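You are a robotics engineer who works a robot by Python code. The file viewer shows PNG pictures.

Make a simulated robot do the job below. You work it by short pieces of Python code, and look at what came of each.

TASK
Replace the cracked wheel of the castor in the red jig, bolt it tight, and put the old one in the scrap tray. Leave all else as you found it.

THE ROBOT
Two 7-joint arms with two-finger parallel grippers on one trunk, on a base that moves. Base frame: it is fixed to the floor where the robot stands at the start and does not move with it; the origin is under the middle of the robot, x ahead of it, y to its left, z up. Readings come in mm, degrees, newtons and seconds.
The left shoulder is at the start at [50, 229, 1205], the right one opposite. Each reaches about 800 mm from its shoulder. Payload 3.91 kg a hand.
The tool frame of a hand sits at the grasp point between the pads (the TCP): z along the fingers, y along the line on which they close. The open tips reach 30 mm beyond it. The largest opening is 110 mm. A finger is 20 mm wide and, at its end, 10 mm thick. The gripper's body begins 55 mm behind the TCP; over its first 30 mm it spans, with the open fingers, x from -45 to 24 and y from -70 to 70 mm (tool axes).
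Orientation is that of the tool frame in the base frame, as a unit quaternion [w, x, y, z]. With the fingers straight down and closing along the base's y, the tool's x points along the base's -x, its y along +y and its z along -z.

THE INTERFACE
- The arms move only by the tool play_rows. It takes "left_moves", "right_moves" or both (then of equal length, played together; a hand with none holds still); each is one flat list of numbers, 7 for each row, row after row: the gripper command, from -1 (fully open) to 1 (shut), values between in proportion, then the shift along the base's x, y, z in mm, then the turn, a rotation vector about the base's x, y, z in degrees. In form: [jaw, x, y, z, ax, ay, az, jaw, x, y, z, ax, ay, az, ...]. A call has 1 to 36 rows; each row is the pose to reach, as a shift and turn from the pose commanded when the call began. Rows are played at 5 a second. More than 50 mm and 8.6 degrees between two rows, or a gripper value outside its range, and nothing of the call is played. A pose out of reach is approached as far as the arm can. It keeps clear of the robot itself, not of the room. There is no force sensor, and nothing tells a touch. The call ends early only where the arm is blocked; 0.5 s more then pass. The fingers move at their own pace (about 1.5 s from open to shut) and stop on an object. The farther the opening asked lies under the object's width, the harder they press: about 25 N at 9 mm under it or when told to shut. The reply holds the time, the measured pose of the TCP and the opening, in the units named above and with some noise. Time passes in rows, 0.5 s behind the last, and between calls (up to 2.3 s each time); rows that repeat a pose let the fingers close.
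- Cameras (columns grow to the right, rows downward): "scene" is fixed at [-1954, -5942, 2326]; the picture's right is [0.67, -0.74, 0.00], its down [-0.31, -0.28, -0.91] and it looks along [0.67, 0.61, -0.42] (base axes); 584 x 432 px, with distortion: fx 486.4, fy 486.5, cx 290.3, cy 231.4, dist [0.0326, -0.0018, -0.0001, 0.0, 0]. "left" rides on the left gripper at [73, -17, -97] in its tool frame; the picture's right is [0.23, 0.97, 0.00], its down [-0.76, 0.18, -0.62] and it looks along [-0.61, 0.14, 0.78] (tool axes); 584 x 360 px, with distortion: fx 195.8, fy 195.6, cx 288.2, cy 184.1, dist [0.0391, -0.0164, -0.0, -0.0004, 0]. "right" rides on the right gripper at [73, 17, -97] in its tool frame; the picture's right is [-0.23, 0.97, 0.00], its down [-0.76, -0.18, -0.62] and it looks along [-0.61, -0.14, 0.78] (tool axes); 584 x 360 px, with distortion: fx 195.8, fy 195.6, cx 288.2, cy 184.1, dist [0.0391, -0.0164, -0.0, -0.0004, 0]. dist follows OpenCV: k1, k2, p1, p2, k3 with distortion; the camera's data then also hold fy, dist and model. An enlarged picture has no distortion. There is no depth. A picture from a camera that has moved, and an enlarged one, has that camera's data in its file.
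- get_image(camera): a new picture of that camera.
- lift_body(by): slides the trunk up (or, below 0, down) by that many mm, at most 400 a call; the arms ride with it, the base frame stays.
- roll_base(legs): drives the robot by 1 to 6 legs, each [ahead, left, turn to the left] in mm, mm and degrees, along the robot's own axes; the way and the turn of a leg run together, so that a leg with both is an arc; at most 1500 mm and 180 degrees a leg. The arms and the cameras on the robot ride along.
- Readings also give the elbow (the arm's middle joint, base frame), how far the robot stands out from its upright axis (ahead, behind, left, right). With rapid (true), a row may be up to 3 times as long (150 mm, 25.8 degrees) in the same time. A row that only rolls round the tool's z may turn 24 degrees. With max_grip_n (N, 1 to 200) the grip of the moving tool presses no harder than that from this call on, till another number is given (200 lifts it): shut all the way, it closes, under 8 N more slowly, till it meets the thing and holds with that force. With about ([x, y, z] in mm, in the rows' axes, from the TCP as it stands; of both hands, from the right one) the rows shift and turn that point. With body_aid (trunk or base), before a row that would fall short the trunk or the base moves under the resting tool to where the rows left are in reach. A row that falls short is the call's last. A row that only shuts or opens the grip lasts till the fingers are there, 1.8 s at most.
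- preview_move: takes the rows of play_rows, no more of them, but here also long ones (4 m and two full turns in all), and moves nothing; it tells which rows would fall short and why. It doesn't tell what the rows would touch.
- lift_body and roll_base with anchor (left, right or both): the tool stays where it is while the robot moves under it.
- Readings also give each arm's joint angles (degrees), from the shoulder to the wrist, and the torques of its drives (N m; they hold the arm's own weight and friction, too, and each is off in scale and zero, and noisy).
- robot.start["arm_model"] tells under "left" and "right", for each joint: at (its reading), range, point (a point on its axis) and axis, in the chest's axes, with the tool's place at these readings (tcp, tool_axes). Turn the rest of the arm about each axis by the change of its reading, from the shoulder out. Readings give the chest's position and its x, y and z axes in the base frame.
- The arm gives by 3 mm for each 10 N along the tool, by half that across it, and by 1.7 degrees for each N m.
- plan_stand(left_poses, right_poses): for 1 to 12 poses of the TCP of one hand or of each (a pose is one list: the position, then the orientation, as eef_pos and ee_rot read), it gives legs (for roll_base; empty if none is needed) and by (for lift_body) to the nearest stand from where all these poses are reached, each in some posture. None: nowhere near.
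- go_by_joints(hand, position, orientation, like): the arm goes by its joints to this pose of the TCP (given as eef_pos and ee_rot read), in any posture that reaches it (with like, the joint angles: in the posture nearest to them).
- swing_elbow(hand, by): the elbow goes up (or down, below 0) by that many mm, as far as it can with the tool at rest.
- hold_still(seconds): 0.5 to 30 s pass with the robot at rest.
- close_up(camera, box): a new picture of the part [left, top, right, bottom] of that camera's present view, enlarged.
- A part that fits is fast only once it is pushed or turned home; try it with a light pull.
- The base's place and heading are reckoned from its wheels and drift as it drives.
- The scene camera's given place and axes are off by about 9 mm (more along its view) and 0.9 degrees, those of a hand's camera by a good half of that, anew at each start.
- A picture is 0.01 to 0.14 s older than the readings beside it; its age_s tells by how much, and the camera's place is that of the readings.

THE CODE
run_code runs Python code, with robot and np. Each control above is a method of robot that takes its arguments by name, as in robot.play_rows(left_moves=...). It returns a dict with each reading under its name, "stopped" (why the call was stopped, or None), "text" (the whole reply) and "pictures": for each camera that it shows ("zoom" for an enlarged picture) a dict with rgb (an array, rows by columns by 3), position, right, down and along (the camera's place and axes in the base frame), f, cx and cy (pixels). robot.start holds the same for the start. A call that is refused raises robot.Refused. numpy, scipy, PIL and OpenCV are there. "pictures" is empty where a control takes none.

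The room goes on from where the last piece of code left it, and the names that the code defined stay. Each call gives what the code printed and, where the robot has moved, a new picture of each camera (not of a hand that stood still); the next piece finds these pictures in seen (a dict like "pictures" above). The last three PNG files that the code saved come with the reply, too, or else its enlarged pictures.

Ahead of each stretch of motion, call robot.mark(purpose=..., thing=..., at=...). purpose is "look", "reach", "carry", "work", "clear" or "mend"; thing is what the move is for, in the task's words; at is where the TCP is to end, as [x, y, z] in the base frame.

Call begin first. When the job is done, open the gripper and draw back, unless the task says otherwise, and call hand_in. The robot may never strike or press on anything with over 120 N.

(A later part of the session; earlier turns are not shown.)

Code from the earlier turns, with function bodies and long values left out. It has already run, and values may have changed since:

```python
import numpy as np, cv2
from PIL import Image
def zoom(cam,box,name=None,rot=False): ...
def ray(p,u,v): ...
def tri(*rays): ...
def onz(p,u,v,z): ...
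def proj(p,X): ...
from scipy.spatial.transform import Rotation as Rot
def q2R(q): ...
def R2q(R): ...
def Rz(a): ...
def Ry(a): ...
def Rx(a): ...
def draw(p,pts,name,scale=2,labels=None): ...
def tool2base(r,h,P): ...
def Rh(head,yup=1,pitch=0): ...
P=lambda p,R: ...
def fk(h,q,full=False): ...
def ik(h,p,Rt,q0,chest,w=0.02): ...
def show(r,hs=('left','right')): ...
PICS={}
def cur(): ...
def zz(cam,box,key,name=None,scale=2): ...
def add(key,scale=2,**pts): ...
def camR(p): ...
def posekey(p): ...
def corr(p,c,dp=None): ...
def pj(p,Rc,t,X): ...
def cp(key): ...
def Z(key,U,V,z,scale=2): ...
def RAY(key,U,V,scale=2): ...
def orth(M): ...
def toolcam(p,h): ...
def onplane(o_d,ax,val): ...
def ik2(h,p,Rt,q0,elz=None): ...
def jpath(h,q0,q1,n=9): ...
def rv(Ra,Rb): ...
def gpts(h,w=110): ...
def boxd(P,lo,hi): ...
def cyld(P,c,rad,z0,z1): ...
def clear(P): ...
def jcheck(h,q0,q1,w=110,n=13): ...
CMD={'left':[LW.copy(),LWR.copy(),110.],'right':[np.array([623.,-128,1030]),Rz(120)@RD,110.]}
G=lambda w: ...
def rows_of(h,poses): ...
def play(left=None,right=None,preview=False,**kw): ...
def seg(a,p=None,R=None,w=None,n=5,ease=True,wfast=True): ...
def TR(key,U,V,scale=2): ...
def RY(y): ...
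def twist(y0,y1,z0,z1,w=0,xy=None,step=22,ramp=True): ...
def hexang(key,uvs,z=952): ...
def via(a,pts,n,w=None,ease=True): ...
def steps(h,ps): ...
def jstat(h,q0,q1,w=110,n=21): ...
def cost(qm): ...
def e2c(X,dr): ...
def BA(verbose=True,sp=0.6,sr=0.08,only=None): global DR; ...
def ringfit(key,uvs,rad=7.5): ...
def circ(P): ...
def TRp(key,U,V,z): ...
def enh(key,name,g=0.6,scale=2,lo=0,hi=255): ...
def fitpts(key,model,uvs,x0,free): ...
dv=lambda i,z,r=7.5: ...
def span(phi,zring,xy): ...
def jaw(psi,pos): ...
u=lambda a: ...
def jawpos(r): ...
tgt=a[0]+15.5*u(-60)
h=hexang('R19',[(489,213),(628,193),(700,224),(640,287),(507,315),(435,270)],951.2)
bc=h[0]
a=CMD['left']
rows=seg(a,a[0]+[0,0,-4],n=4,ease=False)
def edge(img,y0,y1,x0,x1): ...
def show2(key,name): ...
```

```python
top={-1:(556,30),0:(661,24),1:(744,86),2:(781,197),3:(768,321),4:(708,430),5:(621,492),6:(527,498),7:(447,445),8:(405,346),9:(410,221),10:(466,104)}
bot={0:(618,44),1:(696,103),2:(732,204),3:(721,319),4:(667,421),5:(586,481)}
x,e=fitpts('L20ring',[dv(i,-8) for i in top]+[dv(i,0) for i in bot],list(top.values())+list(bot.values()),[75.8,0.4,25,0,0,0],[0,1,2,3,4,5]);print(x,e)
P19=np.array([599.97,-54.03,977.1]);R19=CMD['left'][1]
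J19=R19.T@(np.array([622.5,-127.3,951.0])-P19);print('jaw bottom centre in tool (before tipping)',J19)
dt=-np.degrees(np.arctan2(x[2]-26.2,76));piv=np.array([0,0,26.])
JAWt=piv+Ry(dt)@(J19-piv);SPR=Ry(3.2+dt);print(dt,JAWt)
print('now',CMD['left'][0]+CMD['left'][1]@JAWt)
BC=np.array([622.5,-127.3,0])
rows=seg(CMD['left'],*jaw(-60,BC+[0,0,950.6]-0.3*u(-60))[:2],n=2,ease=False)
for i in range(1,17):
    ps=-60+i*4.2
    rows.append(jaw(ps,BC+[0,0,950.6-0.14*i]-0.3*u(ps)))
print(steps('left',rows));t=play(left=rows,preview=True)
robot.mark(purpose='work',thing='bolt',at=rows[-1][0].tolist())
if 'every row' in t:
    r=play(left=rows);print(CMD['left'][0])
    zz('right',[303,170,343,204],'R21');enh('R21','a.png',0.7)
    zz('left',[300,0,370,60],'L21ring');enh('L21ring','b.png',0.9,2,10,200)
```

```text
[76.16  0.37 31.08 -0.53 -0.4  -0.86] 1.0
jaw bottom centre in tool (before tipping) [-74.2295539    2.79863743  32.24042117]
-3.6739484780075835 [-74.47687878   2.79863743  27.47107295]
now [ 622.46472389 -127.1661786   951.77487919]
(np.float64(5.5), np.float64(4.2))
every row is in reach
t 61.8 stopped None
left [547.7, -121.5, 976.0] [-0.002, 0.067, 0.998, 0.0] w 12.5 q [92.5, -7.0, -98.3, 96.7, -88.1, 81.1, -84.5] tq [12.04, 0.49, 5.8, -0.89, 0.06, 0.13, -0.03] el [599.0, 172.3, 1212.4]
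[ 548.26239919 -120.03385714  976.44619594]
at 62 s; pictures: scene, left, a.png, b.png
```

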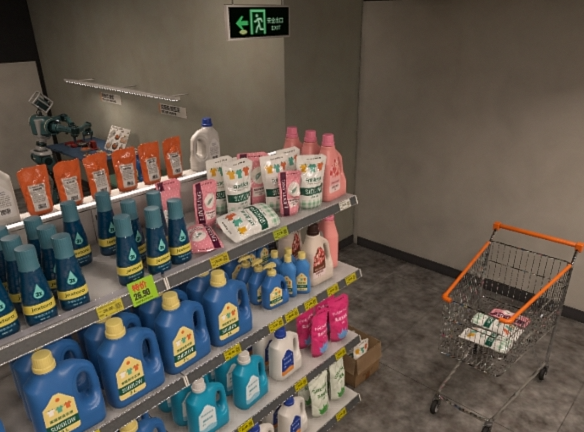

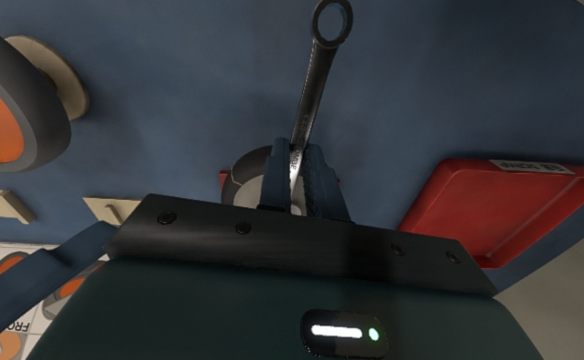

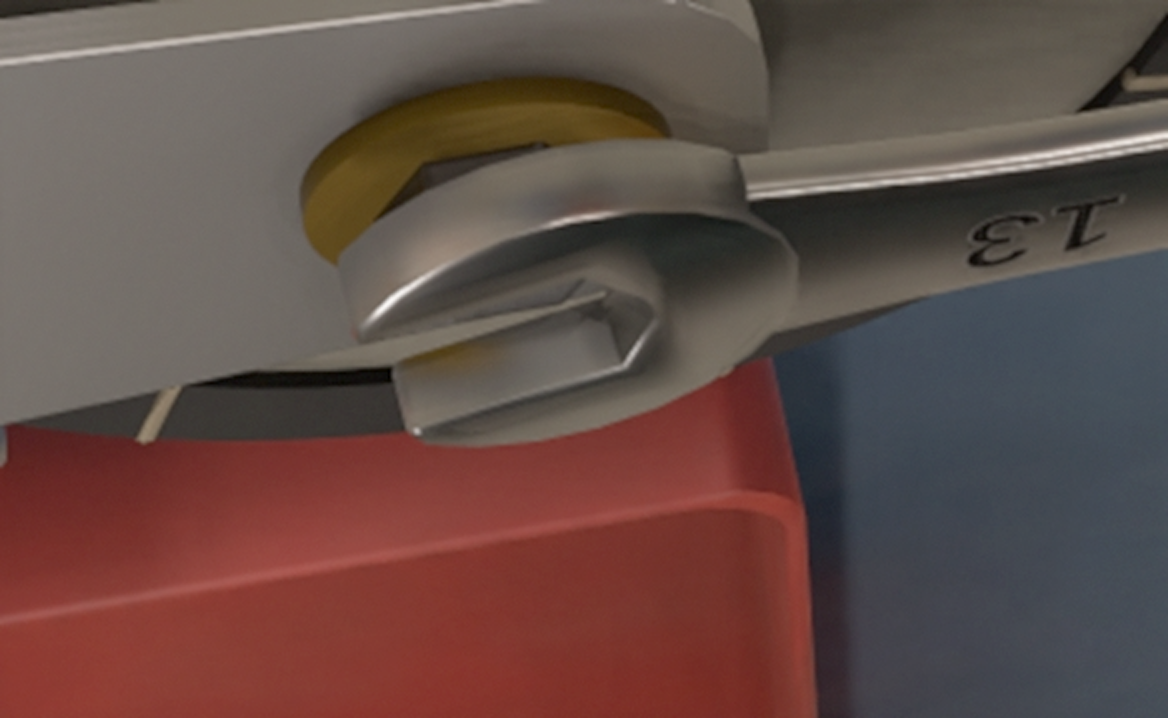

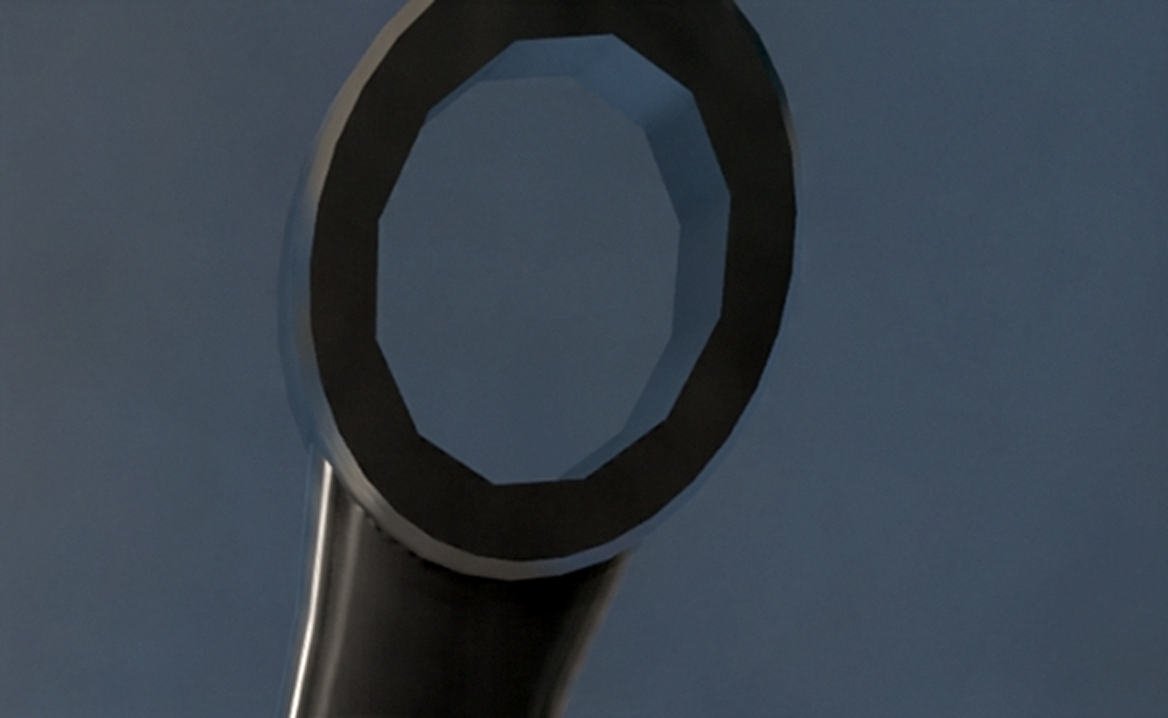

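```python
top={-1:(516,41),0:(612,34),1:(693,93),2:(731,197),3:(721,317),4:(666,419),5:(584,479),6:(495,485),7:(418,435),8:(377,339),9:(379,220),10:(428,112)}
bot={-1:(478,81),0:(573,76),1:(645,128),2:(680,223),3:(672,332),4:(623,430)}
x,e=fitpts('L21ring',[dv(i,-8) for i in top]+[dv(i,0) for i in bot],list(top.values())+list(bot.values()),[75.8,0.4,25,0,0,0],[0,1,2,3,4,5]);print(x,e)
SPt=x[:3].copy();SPR=Ry(x[4]-0.4)
a=CMD['left'];pe=span(58,957,BC[:2]);n=13;rows=[]
v=rv(a[1],pe[1])
for i in range(1,n+1):
    s=np.clip((i-1)/(n-1),0,1);s=0.7*s+0.3*(3*s*s-2*s**3)
    ang=np.radians(175+(58-175)*s);rad=75
    p=a[0]+(pe[0]-a[0])*s;p[2]+=20*min(1,i/2,(n-i)/3)
    rows.append([p,Rot.from_rotvec(v*s,degrees=True).as_matrix()@a[1],0])
print(steps('left',rows));t=play(left=rows,preview=True)
print([(round((p+R_@SPt)[2]),round((p+R_@(SPt+SPR@[-150,0,0]))[2])) for p,R_,w in rows])
robot.mark(purpose='mend',thing='spanner',at=rows[-1][0].tolist())
if 'every row' in t:
    r=play(left=rows);print(CMD['left'][0])
    zz('right',[303,170,343,204],'R22');enh('R22','a.png',0.7)
    zz('left',[300,0,370,60],'L22ring');enh('L22ring','b.png',0.9,2,10,200)
```

```text
[75.49 -0.11 37.22 -0.53 -5.32 -0.92] 1.3
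(np.float64(13.5), np.float64(6.3))
every row is in reach
[(950, 964), (961, 974), (962, 974), (964, 974), (965, 975), (967, 975), (968, 975), (970, 976), (972, 976), (973, 976), (968, 970), (963, 963), (957, 957)]
t 65.0 stopped None
left [665.3, -60.7, 986.3] [-0.043, -0.484, 0.874, -0.023] w 12.5 q [91.9, 6.5, -97.0, 86.7, -83.9, 79.4, -42.8] tq [15.51, 0.32, 5.79, -0.37, -0.06, -0.08, -0.01] el [603.4, 245.0, 1212.0]
[664.17692882 -60.39539296 986.51080753]
at 65 s; pictures: scene, left, a.png, b.png
```

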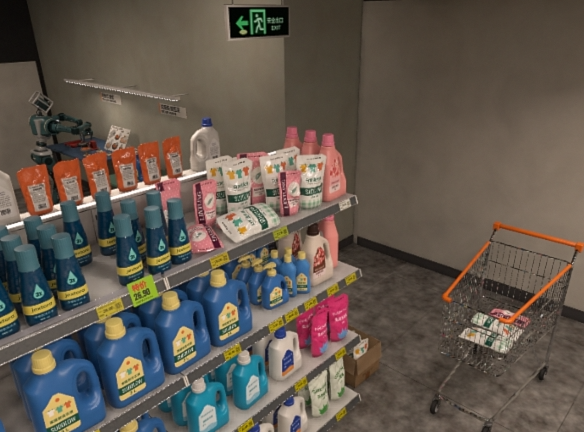

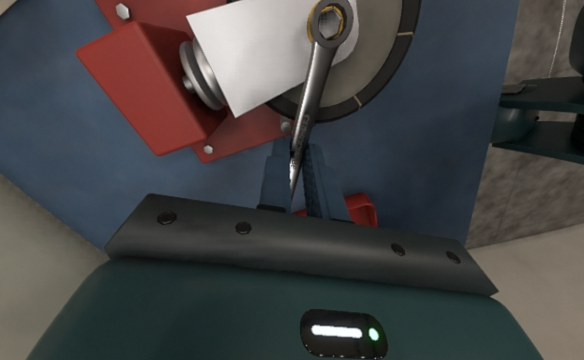

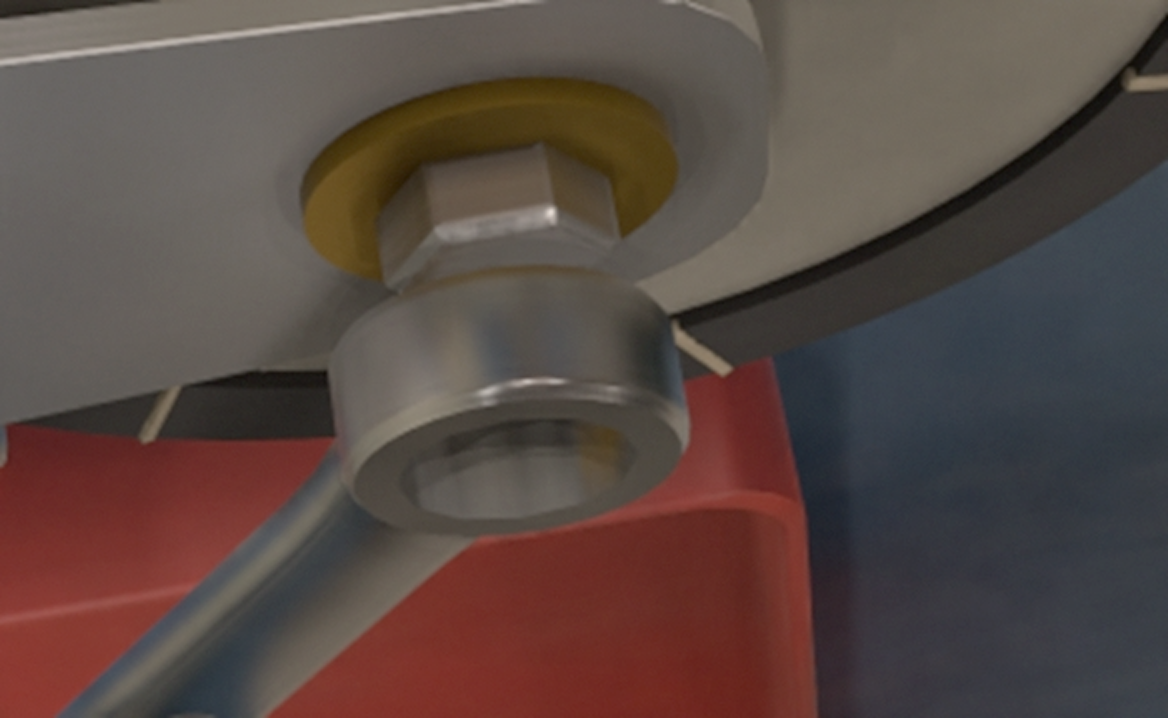

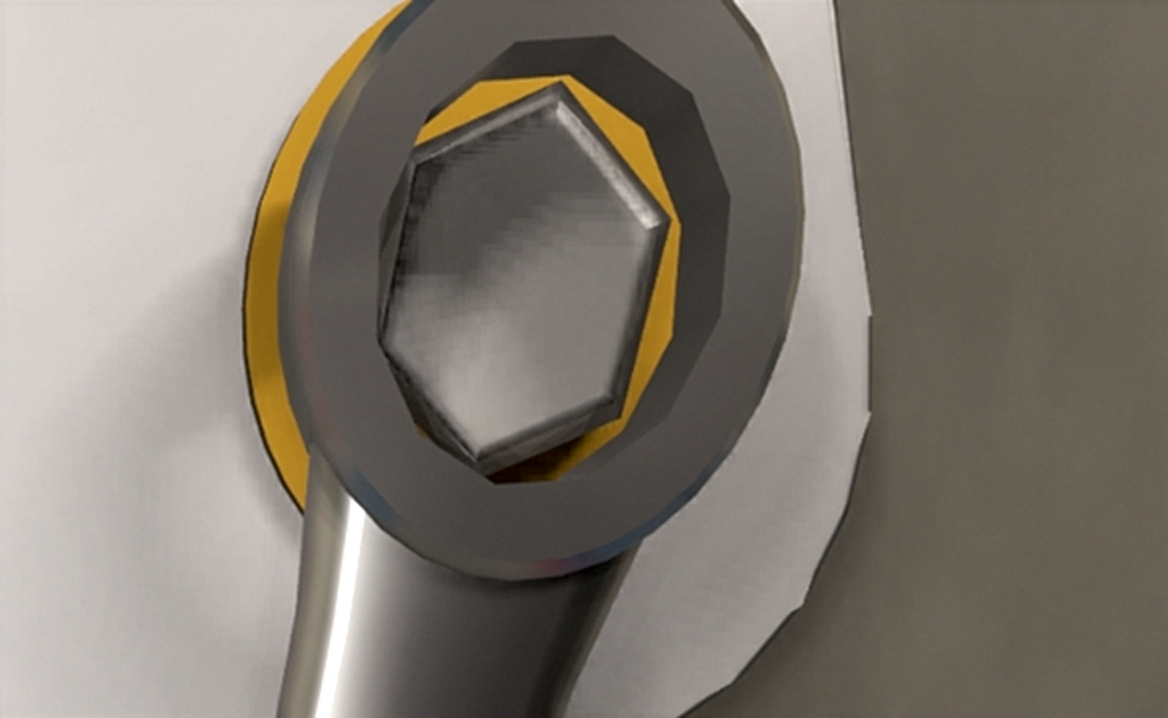

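```python
hx={0:(555,105),2:(654,227),4:(610,399),6:(482,451),8:(393,335),10:(420,172)}
xh,e=fitpts('L22ring',[dv(i,0,6.45) for i in hx],list(hx.values()),[75.3,0,42.2,0,-5.5,0],[0,1,5]);print(xh,e)
cb=CMD['left'][0]+CMD['left'][1]@xh[:3];print('bolt in commanded frame',cb)
BC[:2]=cb[:2]
rows=[span(59,954,BC[:2]),span(60,951.5,BC[:2]),span(60,950.3,BC[:2]),span(61,949.3,BC[:2])]
for i in range(1,13): rows.append(span(61+i*3.3,949.3-0.3*i,BC[:2]))
robot.mark(purpose='work',thing='bolt',at=rows[-1][0].tolist())
r=play(left=rows);print(CMD['left'][0])
zz('right',[303,170,343,204],'R23');enh('R23','a.png',0.7)
zz('left',[300,0,370,60],'L23ring');enh('L23ring','b.png',0.9,2,10,200)
```

```text
[75.93  0.82 42.2   0.   -5.5  -2.48] 4.8
bolt in commanded frame [ 621.21629053 -127.59938027  952.08864973]
t 68.7 stopped None
left [607.5, -50.7, 975.7] [0.033, 0.768, -0.638, 0.04] w 12.5 q [93.0, 10.4, -100.3, 104.3, -91.1, 74.0, 14.5] tq [12.99, -0.21, 6.0, -0.19, -0.01, -0.3, -0.04] el [601.1, 269.6, 1217.7]
[606.60843566 -50.14098231 975.21080753]
at 69 s; pictures: scene, left, a.png, b.png
```

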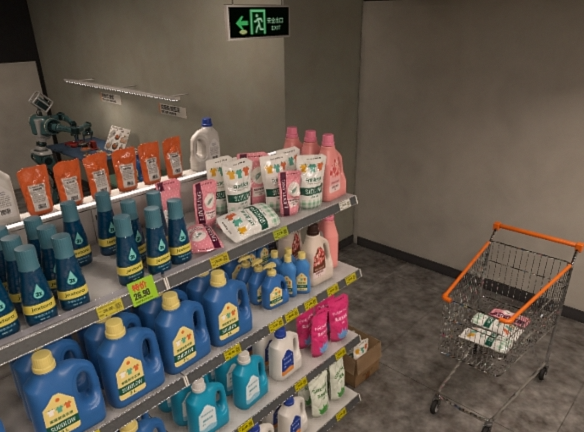

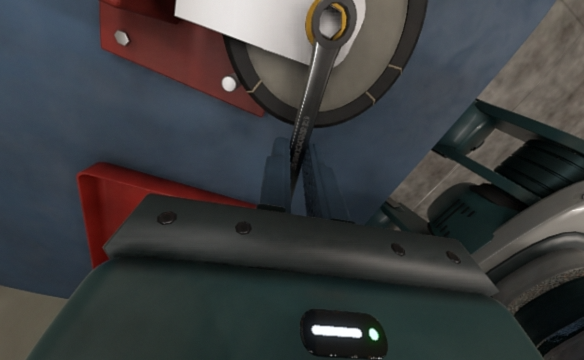

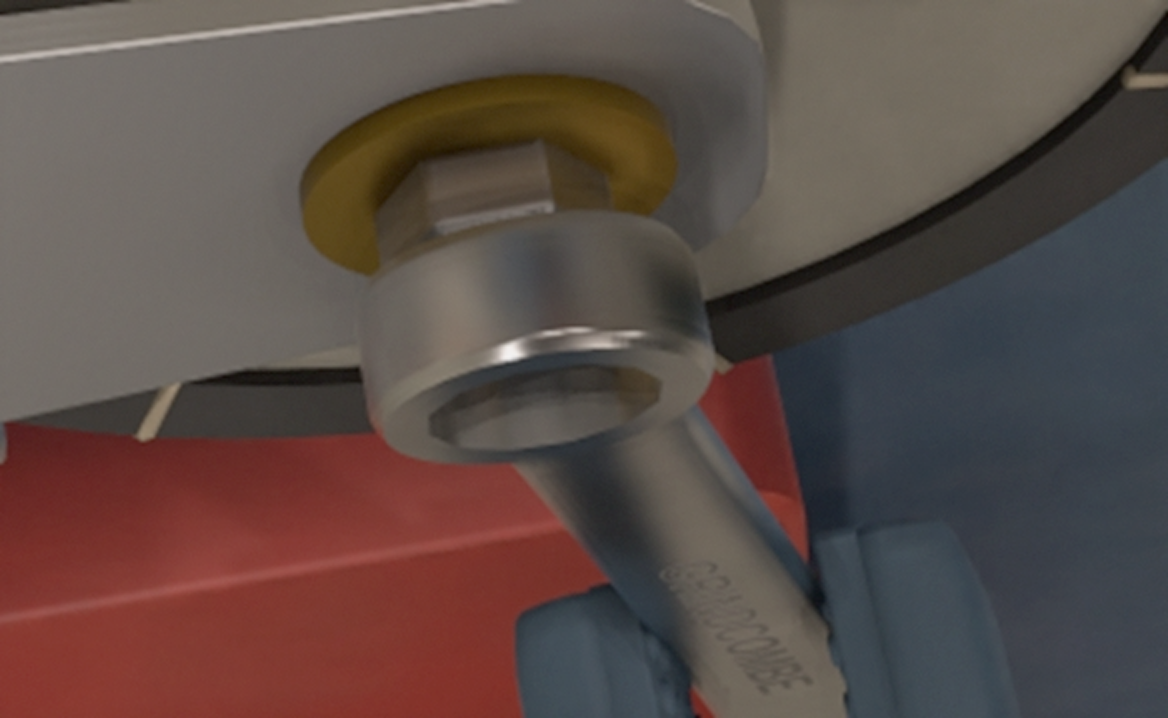

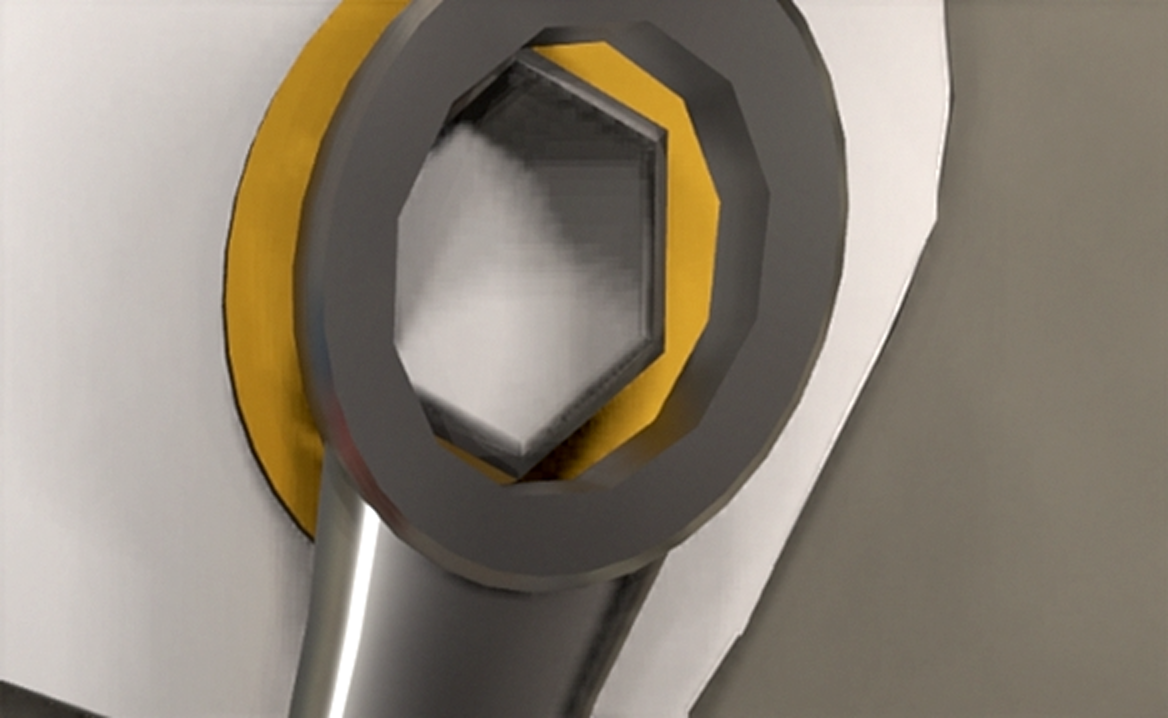

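```python
B=np.array([622.2,-127.6])
LP=np.array([745.,150,1010]);LPR=RY(92)
a=CMD['left']
lrows=via(a,[(a[0]+[2,6,22],a[1],0.2),(LP,LPR,1)],11)
rr=via(CMD['right'],[([626,-150,1008],Rx(4)@RY(100),0.62),([*B,990],RY(102),0.87),([*B,977.3],RY(102),1)],14,w=26)
rrows=[CMD['right']]*4+rr
print(steps('left',lrows),steps('right',rrows));t=play(left=lrows,right=rrows,preview=True)
robot.mark(purpose='mend',thing='bolt',at=[*B,977.3])
if 'every row' in t:
    r=play(left=lrows,right=rrows)
    zz('right',[255,135,335,200],'R24','a.png')
    zz('left',[300,0,370,60],'L24ring');enh('L24ring','b.png',0.9,2,10,200)
```

```text
(np.float64(38.9), np.float64(1.8)) (np.float64(14.1), np.float64(3.1))
every row is in reach
t 72.7 stopped None
left [745.8, 150.6, 1009.7] [-0.002, 0.719, -0.695, 0.001] w 12.5 q [96.5, 33.7, -100.5, 90.2, -84.9, 83.1, -32.5] tq [15.63, -0.12, 5.96, -0.94, -0.06, 0.04, 0.03] el [561.2, 383.7, 1233.7]
right [624.1, -127.4, 978.2] [0.001, 0.778, -0.628, 0.001] w 26.6 q [81.4, 40.8, -88.0, 118.1, -97.5, 89.9, 155.3] tq [10.71, 0.31, 5.57, 0.81, -0.04, 0.04, 0.07] el [537.6, -416.2, 1172.5]
at 73 s; pictures: scene, right, left, a.png, b.png
```

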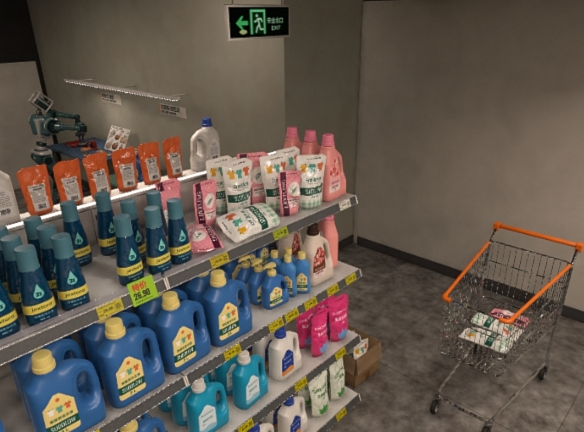

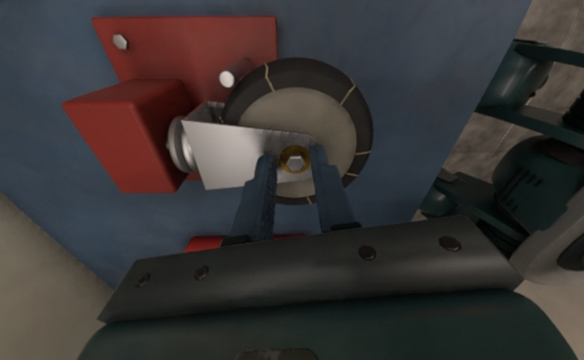

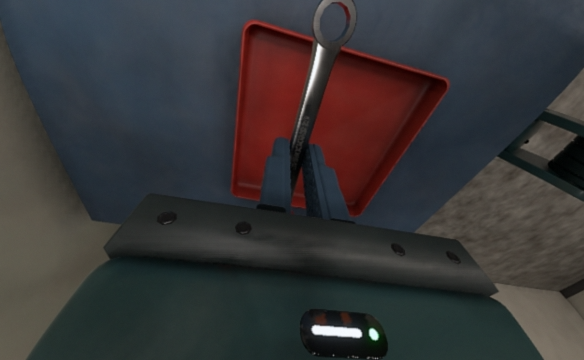

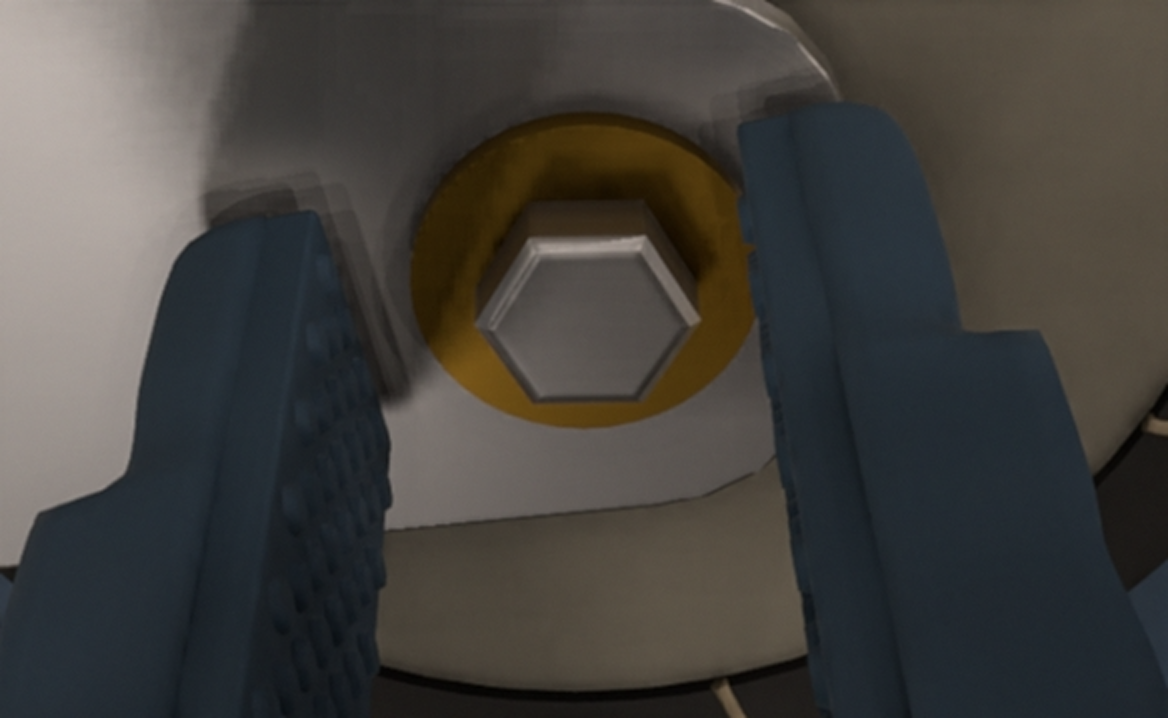

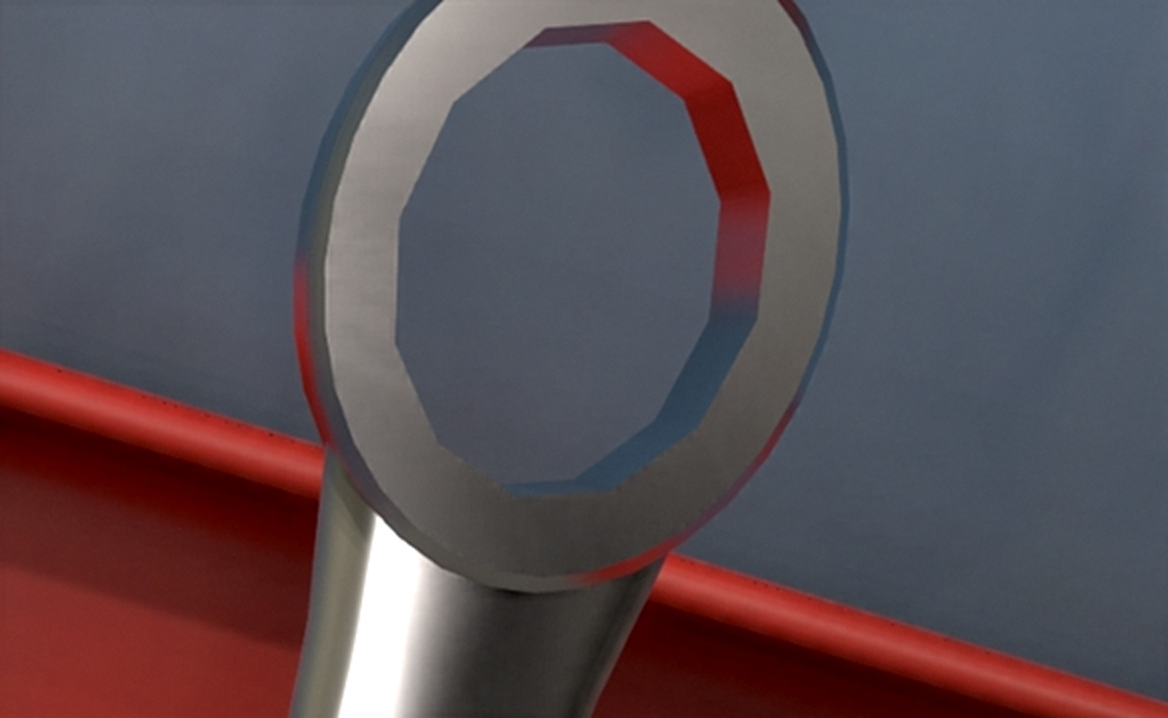

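```python
print(onplane(TR('R24',588,323),2,25.3))
B=B+[-1.5,-0.3]
robot.mark(purpose='work',thing='bolt',at=[*B,976.6])
r=play(right=[[np.array([*B,977.5]),RY(102),19],[np.array([*B,976.4]),RY(102),19]]+[[np.array([*B,976.4]),RY(102),0]]*5+twist(102,137,976.4,977.0,step=5))
zz('right',[255,135,335,200],'R25','a.png')
```

```text
[-0.3  2.1 25.3]
t 76.3 stopped None
right [623.3, -129.1, 978.0] [-0.002, 0.93, -0.368, 0.002] w 13.8 q [81.8, 41.0, -88.6, 118.6, -97.5, 89.4, 120.7] tq [11.04, -0.83, 5.28, 1.28, 0.47, -0.16, -0.02] el [541.1, -417.9, 1172.6]
at 76 s; pictures: scene, right, a.png
```

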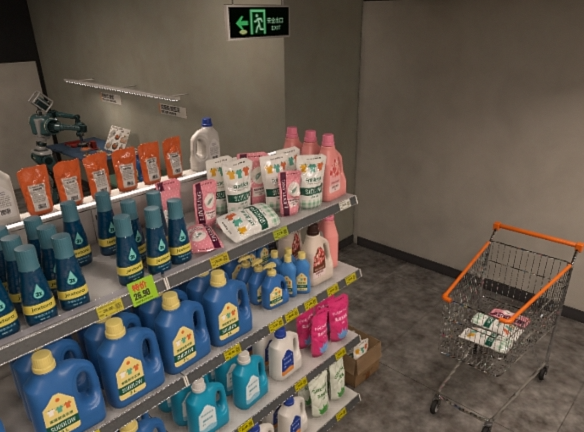

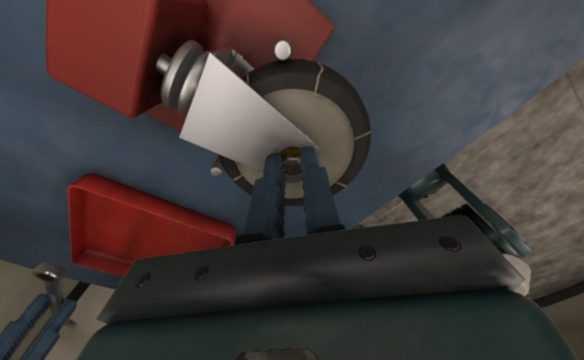

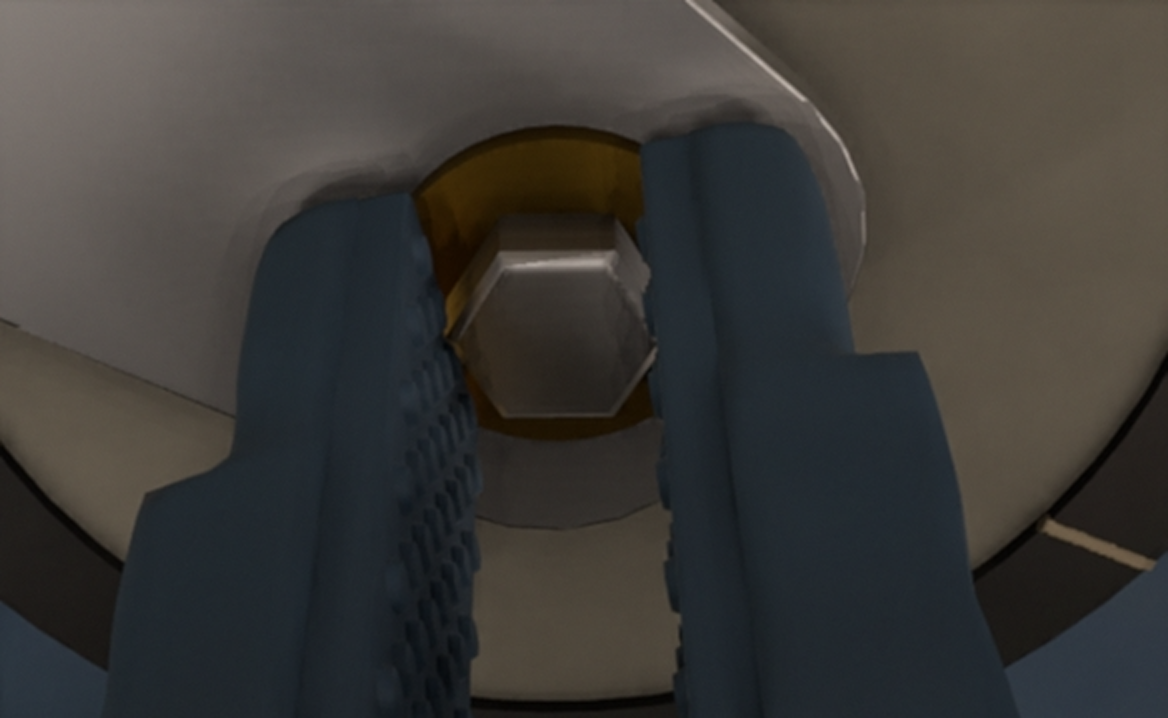

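```python
B=np.array([621.7,-127.9])
rrows=twist(137,417,977.0,978.0,step=14)
SP=np.array([853.0,323,881.6])
lrows=via(CMD['left'],[([835,300,950],RY(89.6),0.55),([853,323,897],RY(89.3),0.82),(SP,RY(89.3),1)],len(rrows))
print(steps('left',lrows),steps('right',rrows));t=play(left=lrows,right=rrows,preview=True)
print([(p+R_@[76,0,31.5]).round(0) for p,R_,w in lrows[8:18:2]])
robot.mark(purpose='work',thing='bolt',at=[*B,978.0])
if 'every row' in t:
    r=play(left=lrows,right=rrows)
    zz('right',[255,135,335,200],'R26','a.png')
    zz('left',[245,0,385,200],'L26sp','b.png')
```

```text
(np.float64(18.6), np.float64(0.3)) (np.float64(1.0), np.float64(14.0))
every row is in reach
[array([820., 202., 938.]), array([833., 221., 922.]), array([843., 235., 901.]), array([850., 245., 877.]), array([852., 247., 862.])]
t 80.9 stopped None
left [852.8, 321.7, 881.6] [0.001, -0.704, 0.711, -0.001] w 12.5 q [80.8, 29.9, -100.8, 43.0, -84.2, 73.5, -77.7] tq [17.71, 0.52, 3.45, -0.74, -0.17, -0.04, 0.04] el [566.1, 368.9, 1153.1]
right [621.7, -128.8, 978.3] [-0.001, -0.479, 0.878, 0.0] w 13.8 q [90.1, 40.7, -96.8, 118.6, -92.9, 84.1, -159.2] tq [11.76, 0.85, 6.24, -0.48, -0.68, -0.14, 0.01] el [543.6, -417.7, 1198.0]
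at 81 s; pictures: scene, right, left, a.png, b.png
```

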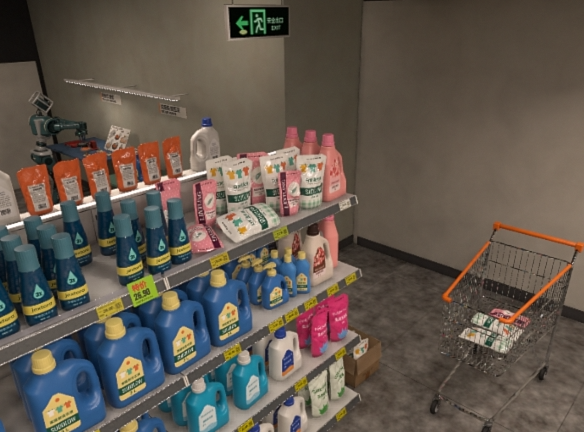

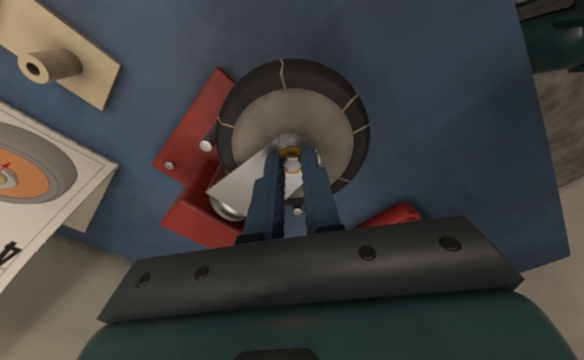

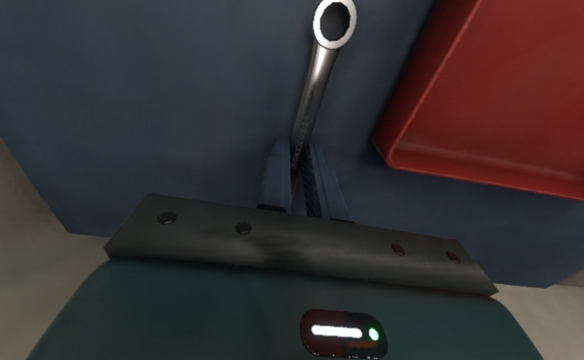

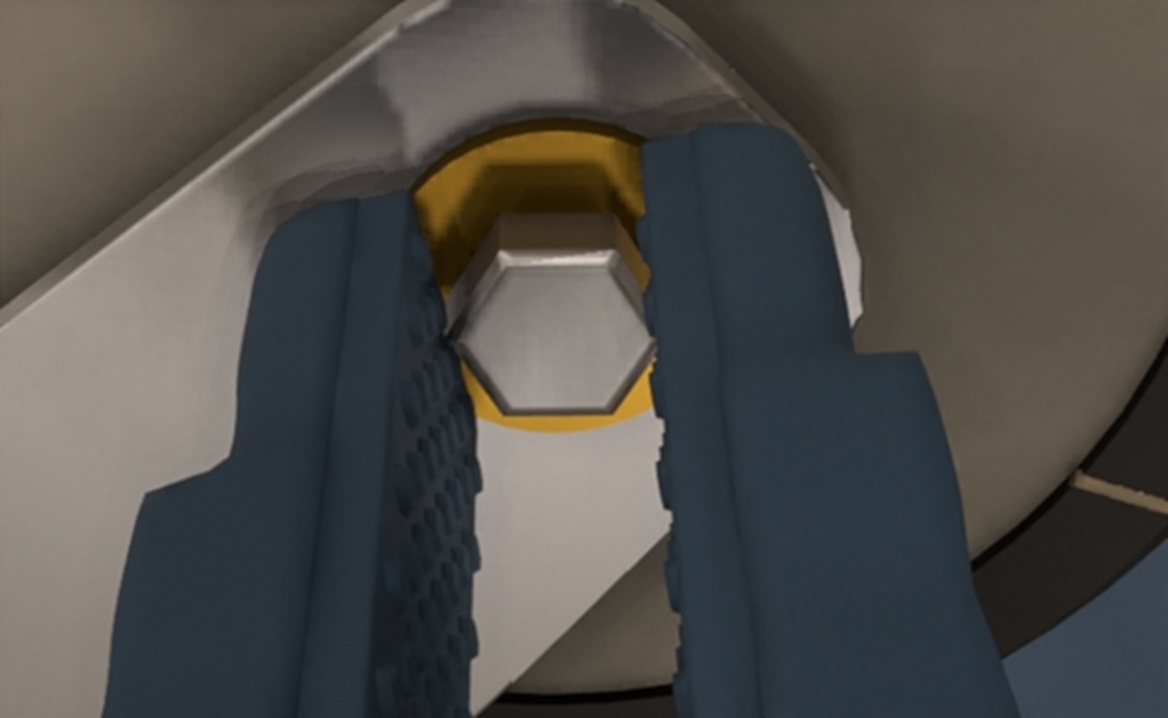

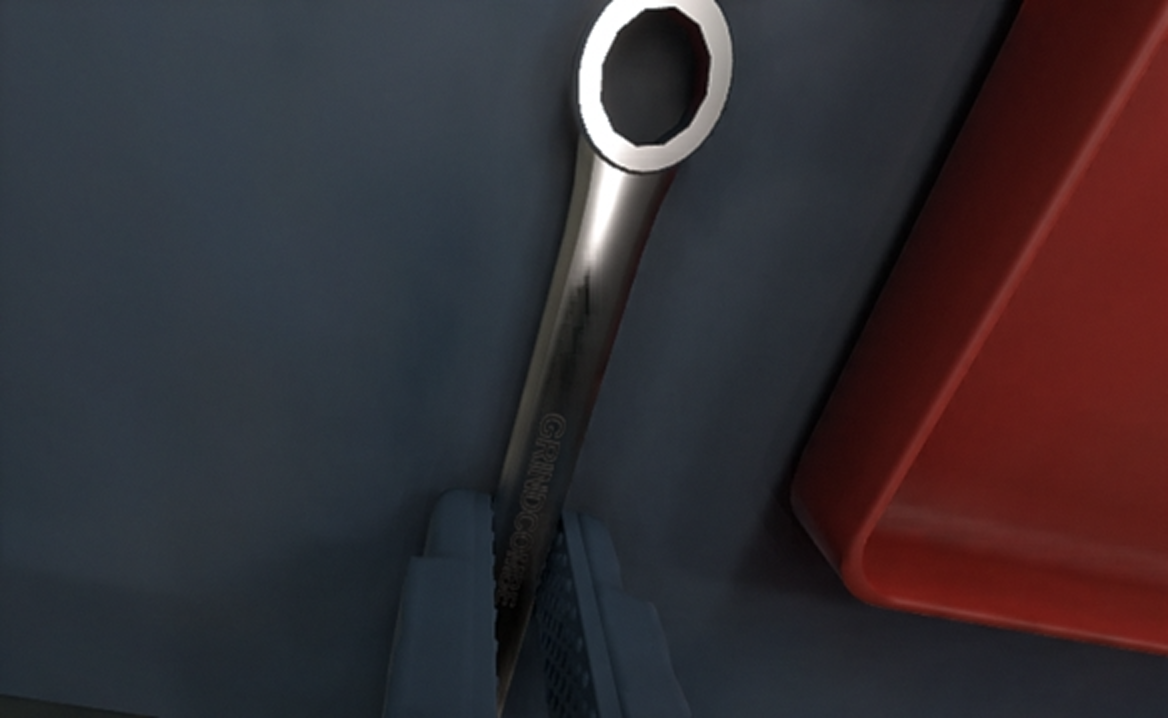

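```python
C=np.array([622.1,-127.8,920.3]);NW=np.array([540.9,-377.1,915.3])
print('tyre',[tri(RAY('R6jig',*a),(np.array([*C[:2],0])+rr*u(ang),np.array([0,0,1.]))) for a,rr,ang in[((497,57),58.5,-72.5),((522,252),58.5,-72.5),((488,125),62.5,-72.5)]])
def allik(h,p,Rt,elzs):
    for elz in elzs:
        seen_=set()
        for w0 in([-60,-50,0],[60,50,0],[-60,50,100],[60,-50,-100],[-120,-50,-100],[120,50,100]):
            q,e,el=ik2(h,np.array(p,float),Rt,[20,40,-50,115]+w0,elz)
            if e<1 and tuple(q) not in seen_ and abs(el[2]-elz)<10: seen_.add(tuple(q));print('   ',q,el)
for nm,c,hd in[('grasp',C,-50),('out',C-[95,0,0],-50),('wait',np.array([590,80,1040]),-55)]:
    print('L',nm);allik('left',c-60*u(hd),Rh(hd,1),(950,1020))
for yup in(1,-1):
  for nm,c,hd in[('new',NW,25),('pre',C-[95,0,0],25),('jig',C,25)]:
    print('R',nm,yup);allik('right',c-60*u(hd),Rh(hd,yup),(950,1050))
```

```text
tyre [(array([ 639.9, -183.6,  906.2]), [0.2, 0.2]), (array([ 640. , -183.6,  938.2]), [0.3, 0.3]), (array([ 641.5, -187.5,  920.5]), [0.6, 0.6])]
L grasp
    [ 25.  29. -84. 113. -66. -33.   4.] [415. 359. 950.]
    [  52.   25. -113.  113.  -61.  -56.   20.] [ 517.  342. 1020.]
L out
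    [  26.   28. -102.  121.  -72.  -51.    3.] [415. 359. 950.]
    [  55.   14. -132.  121.  -61.  -79.   16.] [ 536.  291. 1020.]
L wait
    [-30.  24.   7. 143. -88.  43.  31.] [169. 355. 950.]
    [ -30.   24.    7.  143.   92.  -43. -149.] [169. 355. 950.]
    [-31.  49.  -2. 143. -73.  18.  23.] [ 205.  462. 1020.]
    [ -31.   49.   -2.  143.  107.  -18. -157.] [ 205.  462. 1020.]
R new 1
R pre 1
    [ -56.   39.  -22.  132. -137.  -28. -128.] [ 101. -418. 1050.]
    [-50.  47. -30. 132.  57.  35.  41.] [ 138. -450. 1051.]
    [-61.  23. -11. 132.   0.  21.  91.] [  53. -346. 1048.]
    [ -44.   53.  -38.  132. -116.  -41. -145.] [ 168. -469. 1052.]
    [ -54.   42.  -24.  132. -132.  -30. -132.] [ 113. -430. 1051.]
    [-51.  46. -28. 132.  55.  34.  42.] [ 131. -444. 1051.]
R jig 1
    [  11.   63.  -81.  128.  -85.  -55. -153.] [ 329. -496. 1050.]
    [ 11.  63. -81. 128.  95.  55.  27.] [ 329. -496. 1050.]
R new -1
    [-37.   2.  52. 109. -59.  72.  -4.] [ 118. -258.  950.]
    [-59.  26.  33. 109. -22.  50. -32.] [  68. -376. 1050.]
    [-59.  26.  33. 109. 158. -50. 148.] [  68. -376. 1050.]
R pre -1
    [ -47.   50.  -34.  132. -119.  -38.   37.] [ 153. -460. 1052.]
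    [ -59.   30.  -15.  132.   21.   23. -108.] [  70. -378. 1049.]
    [ -54.   41.  -24.  132. -132.  -30.   48.] [ 112. -428. 1051.]
    [ -56.   38.  -21.  132.   41.   27. -126.] [  98. -414. 1050.]
    [ -47.   51.  -35.  132. -118.  -39.   37.] [ 157. -463. 1052.]
    [-62.  17.  -8. 132. 163. -22. 107.] [  41. -318. 1047.]
R jig -1
    [ 11.  63. -81. 128. -85. -55.  27.] [ 329. -496. 1050.]
    [  11.   63.  -81.  128.   95.   55. -153.] [ 329. -496. 1050.]
at 81 s; pictures: none, as the robot has not moved
```

```python
TURN=315.
def hold(p,n): return [p]*n
def rewind(y0,y1,z0,z1,w=23):
    return hold([np.array([*B,z0]),RY(y0),w],2)+twist(y0,y1,z0,z1,w=w,step=23.5)+hold([np.array([*B,z1]),RY(y1),0],4)
rrows=rewind(417,97,978.0,977.8)
a=CMD['left'];lrows=hold([a[0],a[1],27],3)
lrows+=via([a[0],a[1],27],[([850,321,925],a[1],0.25),([770,235,1010],RY(90),1)],len(rrows)-7,w=27)
for i,q in enumerate(lrows[8:]): q[2]=56
robot.mark(purpose='work',thing='bolt',at=[*B,977.8])
r=play(left=lrows,right=rrows)
zz('left',[150,100,420,240],'L27','b.png')
r=play(right=twist(97,417,977.8,980.6,step=20));TURN+=320
zz('right',[255,125,335,200],'R27','a.png')
```

```text
t 86.1 stopped None
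left [771.3, 235.9, 1010.2] [0.0, -0.707, 0.708, -0.001] w 55.8 q [96.6, 41.9, -100.9, 84.8, -84.4, 83.8, -48.0] tq [15.72, -0.4, 5.56, -0.71, -0.08, 0.05, 0.03] el [536.7, 419.4, 1230.0]
right [622.0, -129.1, 978.1] [-0.001, 0.749, -0.663, 0.0] w 13.5 q [81.5, 41.1, -87.6, 118.7, -97.3, 90.2, 160.6] tq [11.92, 0.69, 6.26, -0.03, -0.48, -0.09, 0.03] el [539.3, -416.0, 1166.4]
t 90.0 stopped None
right [622.6, -128.9, 979.8] [-0.002, -0.478, 0.878, -0.002] w 13.5 q [88.5, 40.5, -95.5, 118.4, -94.1, 85.3, -158.9] tq [13.02, 0.05, 7.13, -0.01, -0.33, -0.35, -0.01] el [540.4, -415.5, 1198.9]
at 90 s; pictures: scene, left, b.png, a.png
```

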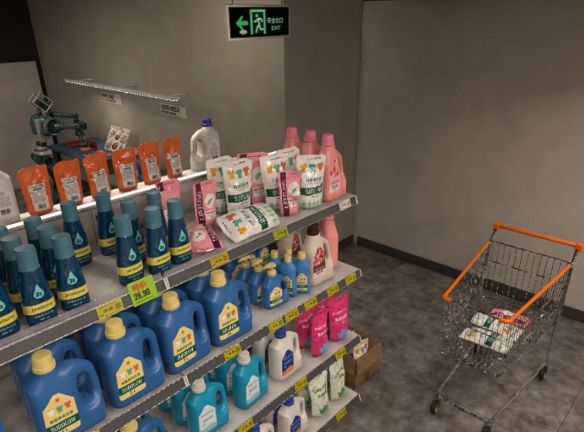

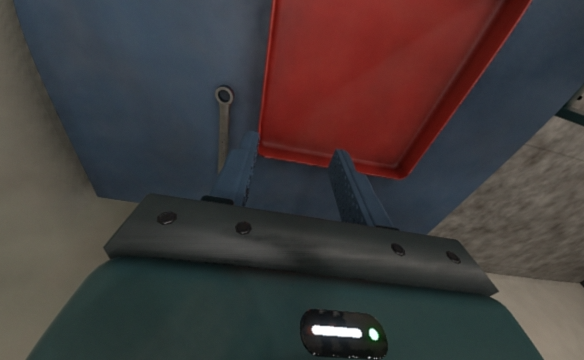

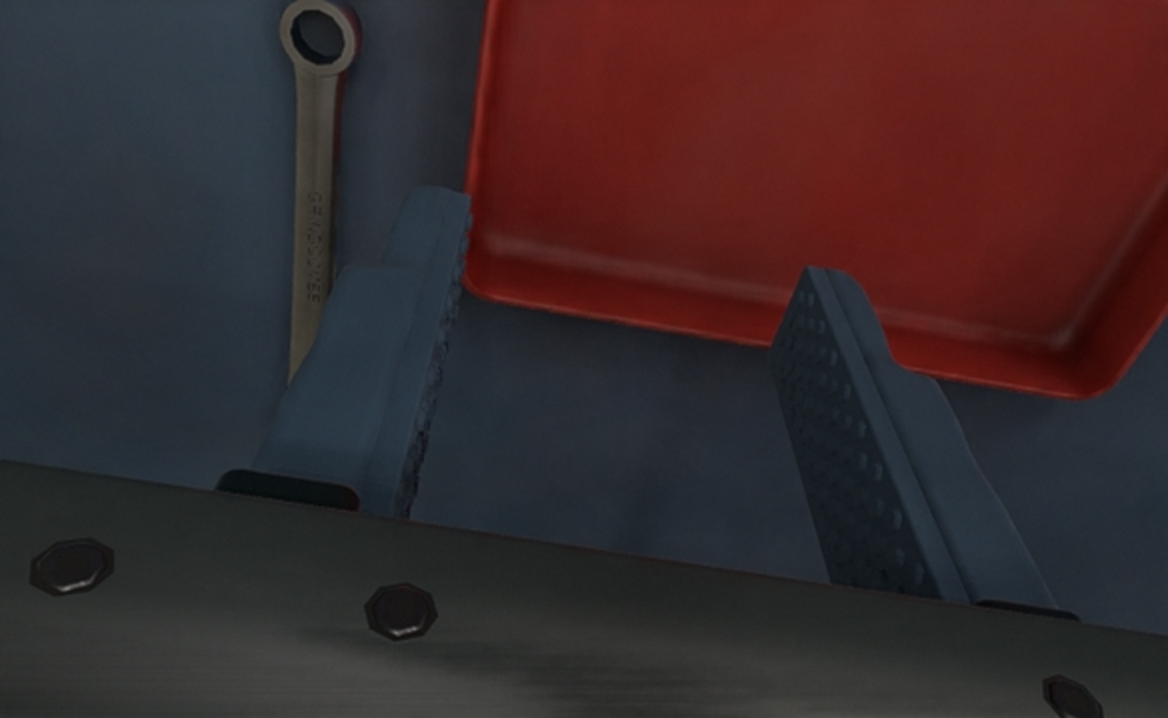

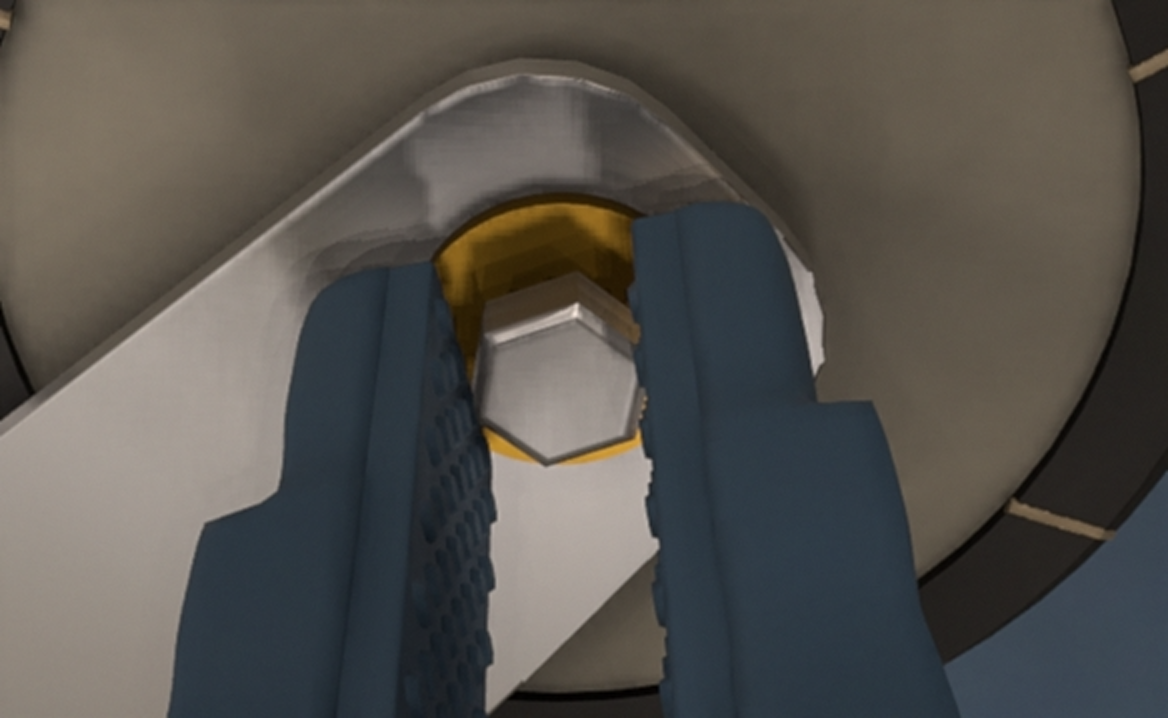

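```python
def rise(key,head,wtop,wbot):
    # washer rim points nearest to and farthest from the camera give its depth; the head lies on the same axis
    best=min(np.arange(20,60,0.05),key=lambda z:abs(np.linalg.norm(TRp(key,*wtop,z)-TRp(key,*wbot,z))-24.0))
    return best
def rise2(key,head,wtop,wbot,zw):
    c=(TRp(key,*wtop,zw)+TRp(key,*wbot,zw))/2
    zh=min(np.arange(0,40,0.02),key=lambda z:np.linalg.norm(TRp(key,*head,z)[:2]-c[:2]))
    return c.round(1),round(zw-zh,2)
print(rise2('R24',(588,323),(590,124),(585,429),31.3))
print(rise2('R25',(556,340),(557,138),(556,440),31.0))
print(rise2('R26',(556,337),(557,130),(556,433),32.0))
print(rise2('R27',(558,387),(556,203),(555,464),33.3))
print(Z('L27',320,33,858))
```

```text
(array([-1. ,  2. , 31.3]), np.float64(4.86))
(array([-1.4, -0.2, 31. ]), np.float64(5.38))
(array([-1.4, -0.2, 32. ]), np.float64(5.98))
(array([-1.5, -0.6, 33.3]), np.float64(6.84))
[851.5 244.9 858. ]
at 90 s; pictures: none, as the robot has not moved
```

```python
def stroke(zg,key,name='a.png'):
    global TURN
    z0=CMD['right'][0][2]
    rows=rewind(417,97,z0,zg);rows[0]=[np.array([*B,z0-1]),rows[0][1],23]
    play(right=rows)
    r=play(right=twist(97,417,zg,zg+3.6,step=22));TURN+=320
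    zz('right',[255,125,335,200],key,name);print('turned',TURN)
    return r
robot.mark(purpose='work',thing='bolt',at=[*B,982])
r=stroke(978.4,'R28')
```

```text
t 94.9 stopped None
right [623.4, -128.1, 977.8] [-0.001, 0.748, -0.664, 0.0] w 13.6 q [82.9, 41.1, -88.7, 118.8, -96.4, 89.5, 160.8] tq [11.8, 0.81, 6.52, -0.03, -0.42, -0.13, 0.04] el [542.1, -418.2, 1172.4]
t 98.5 stopped None
right [622.1, -128.0, 979.5] [-0.004, -0.478, 0.878, 0.001] w 13.5 q [87.9, 40.8, -95.0, 118.4, -94.1, 85.3, -159.2] tq [13.97, 0.69, 8.05, -0.56, -0.6, 0.15, -0.04] el [542.7, -414.6, 1195.6]
turned 955.0
at 99 s; pictures: scene, a.png
```

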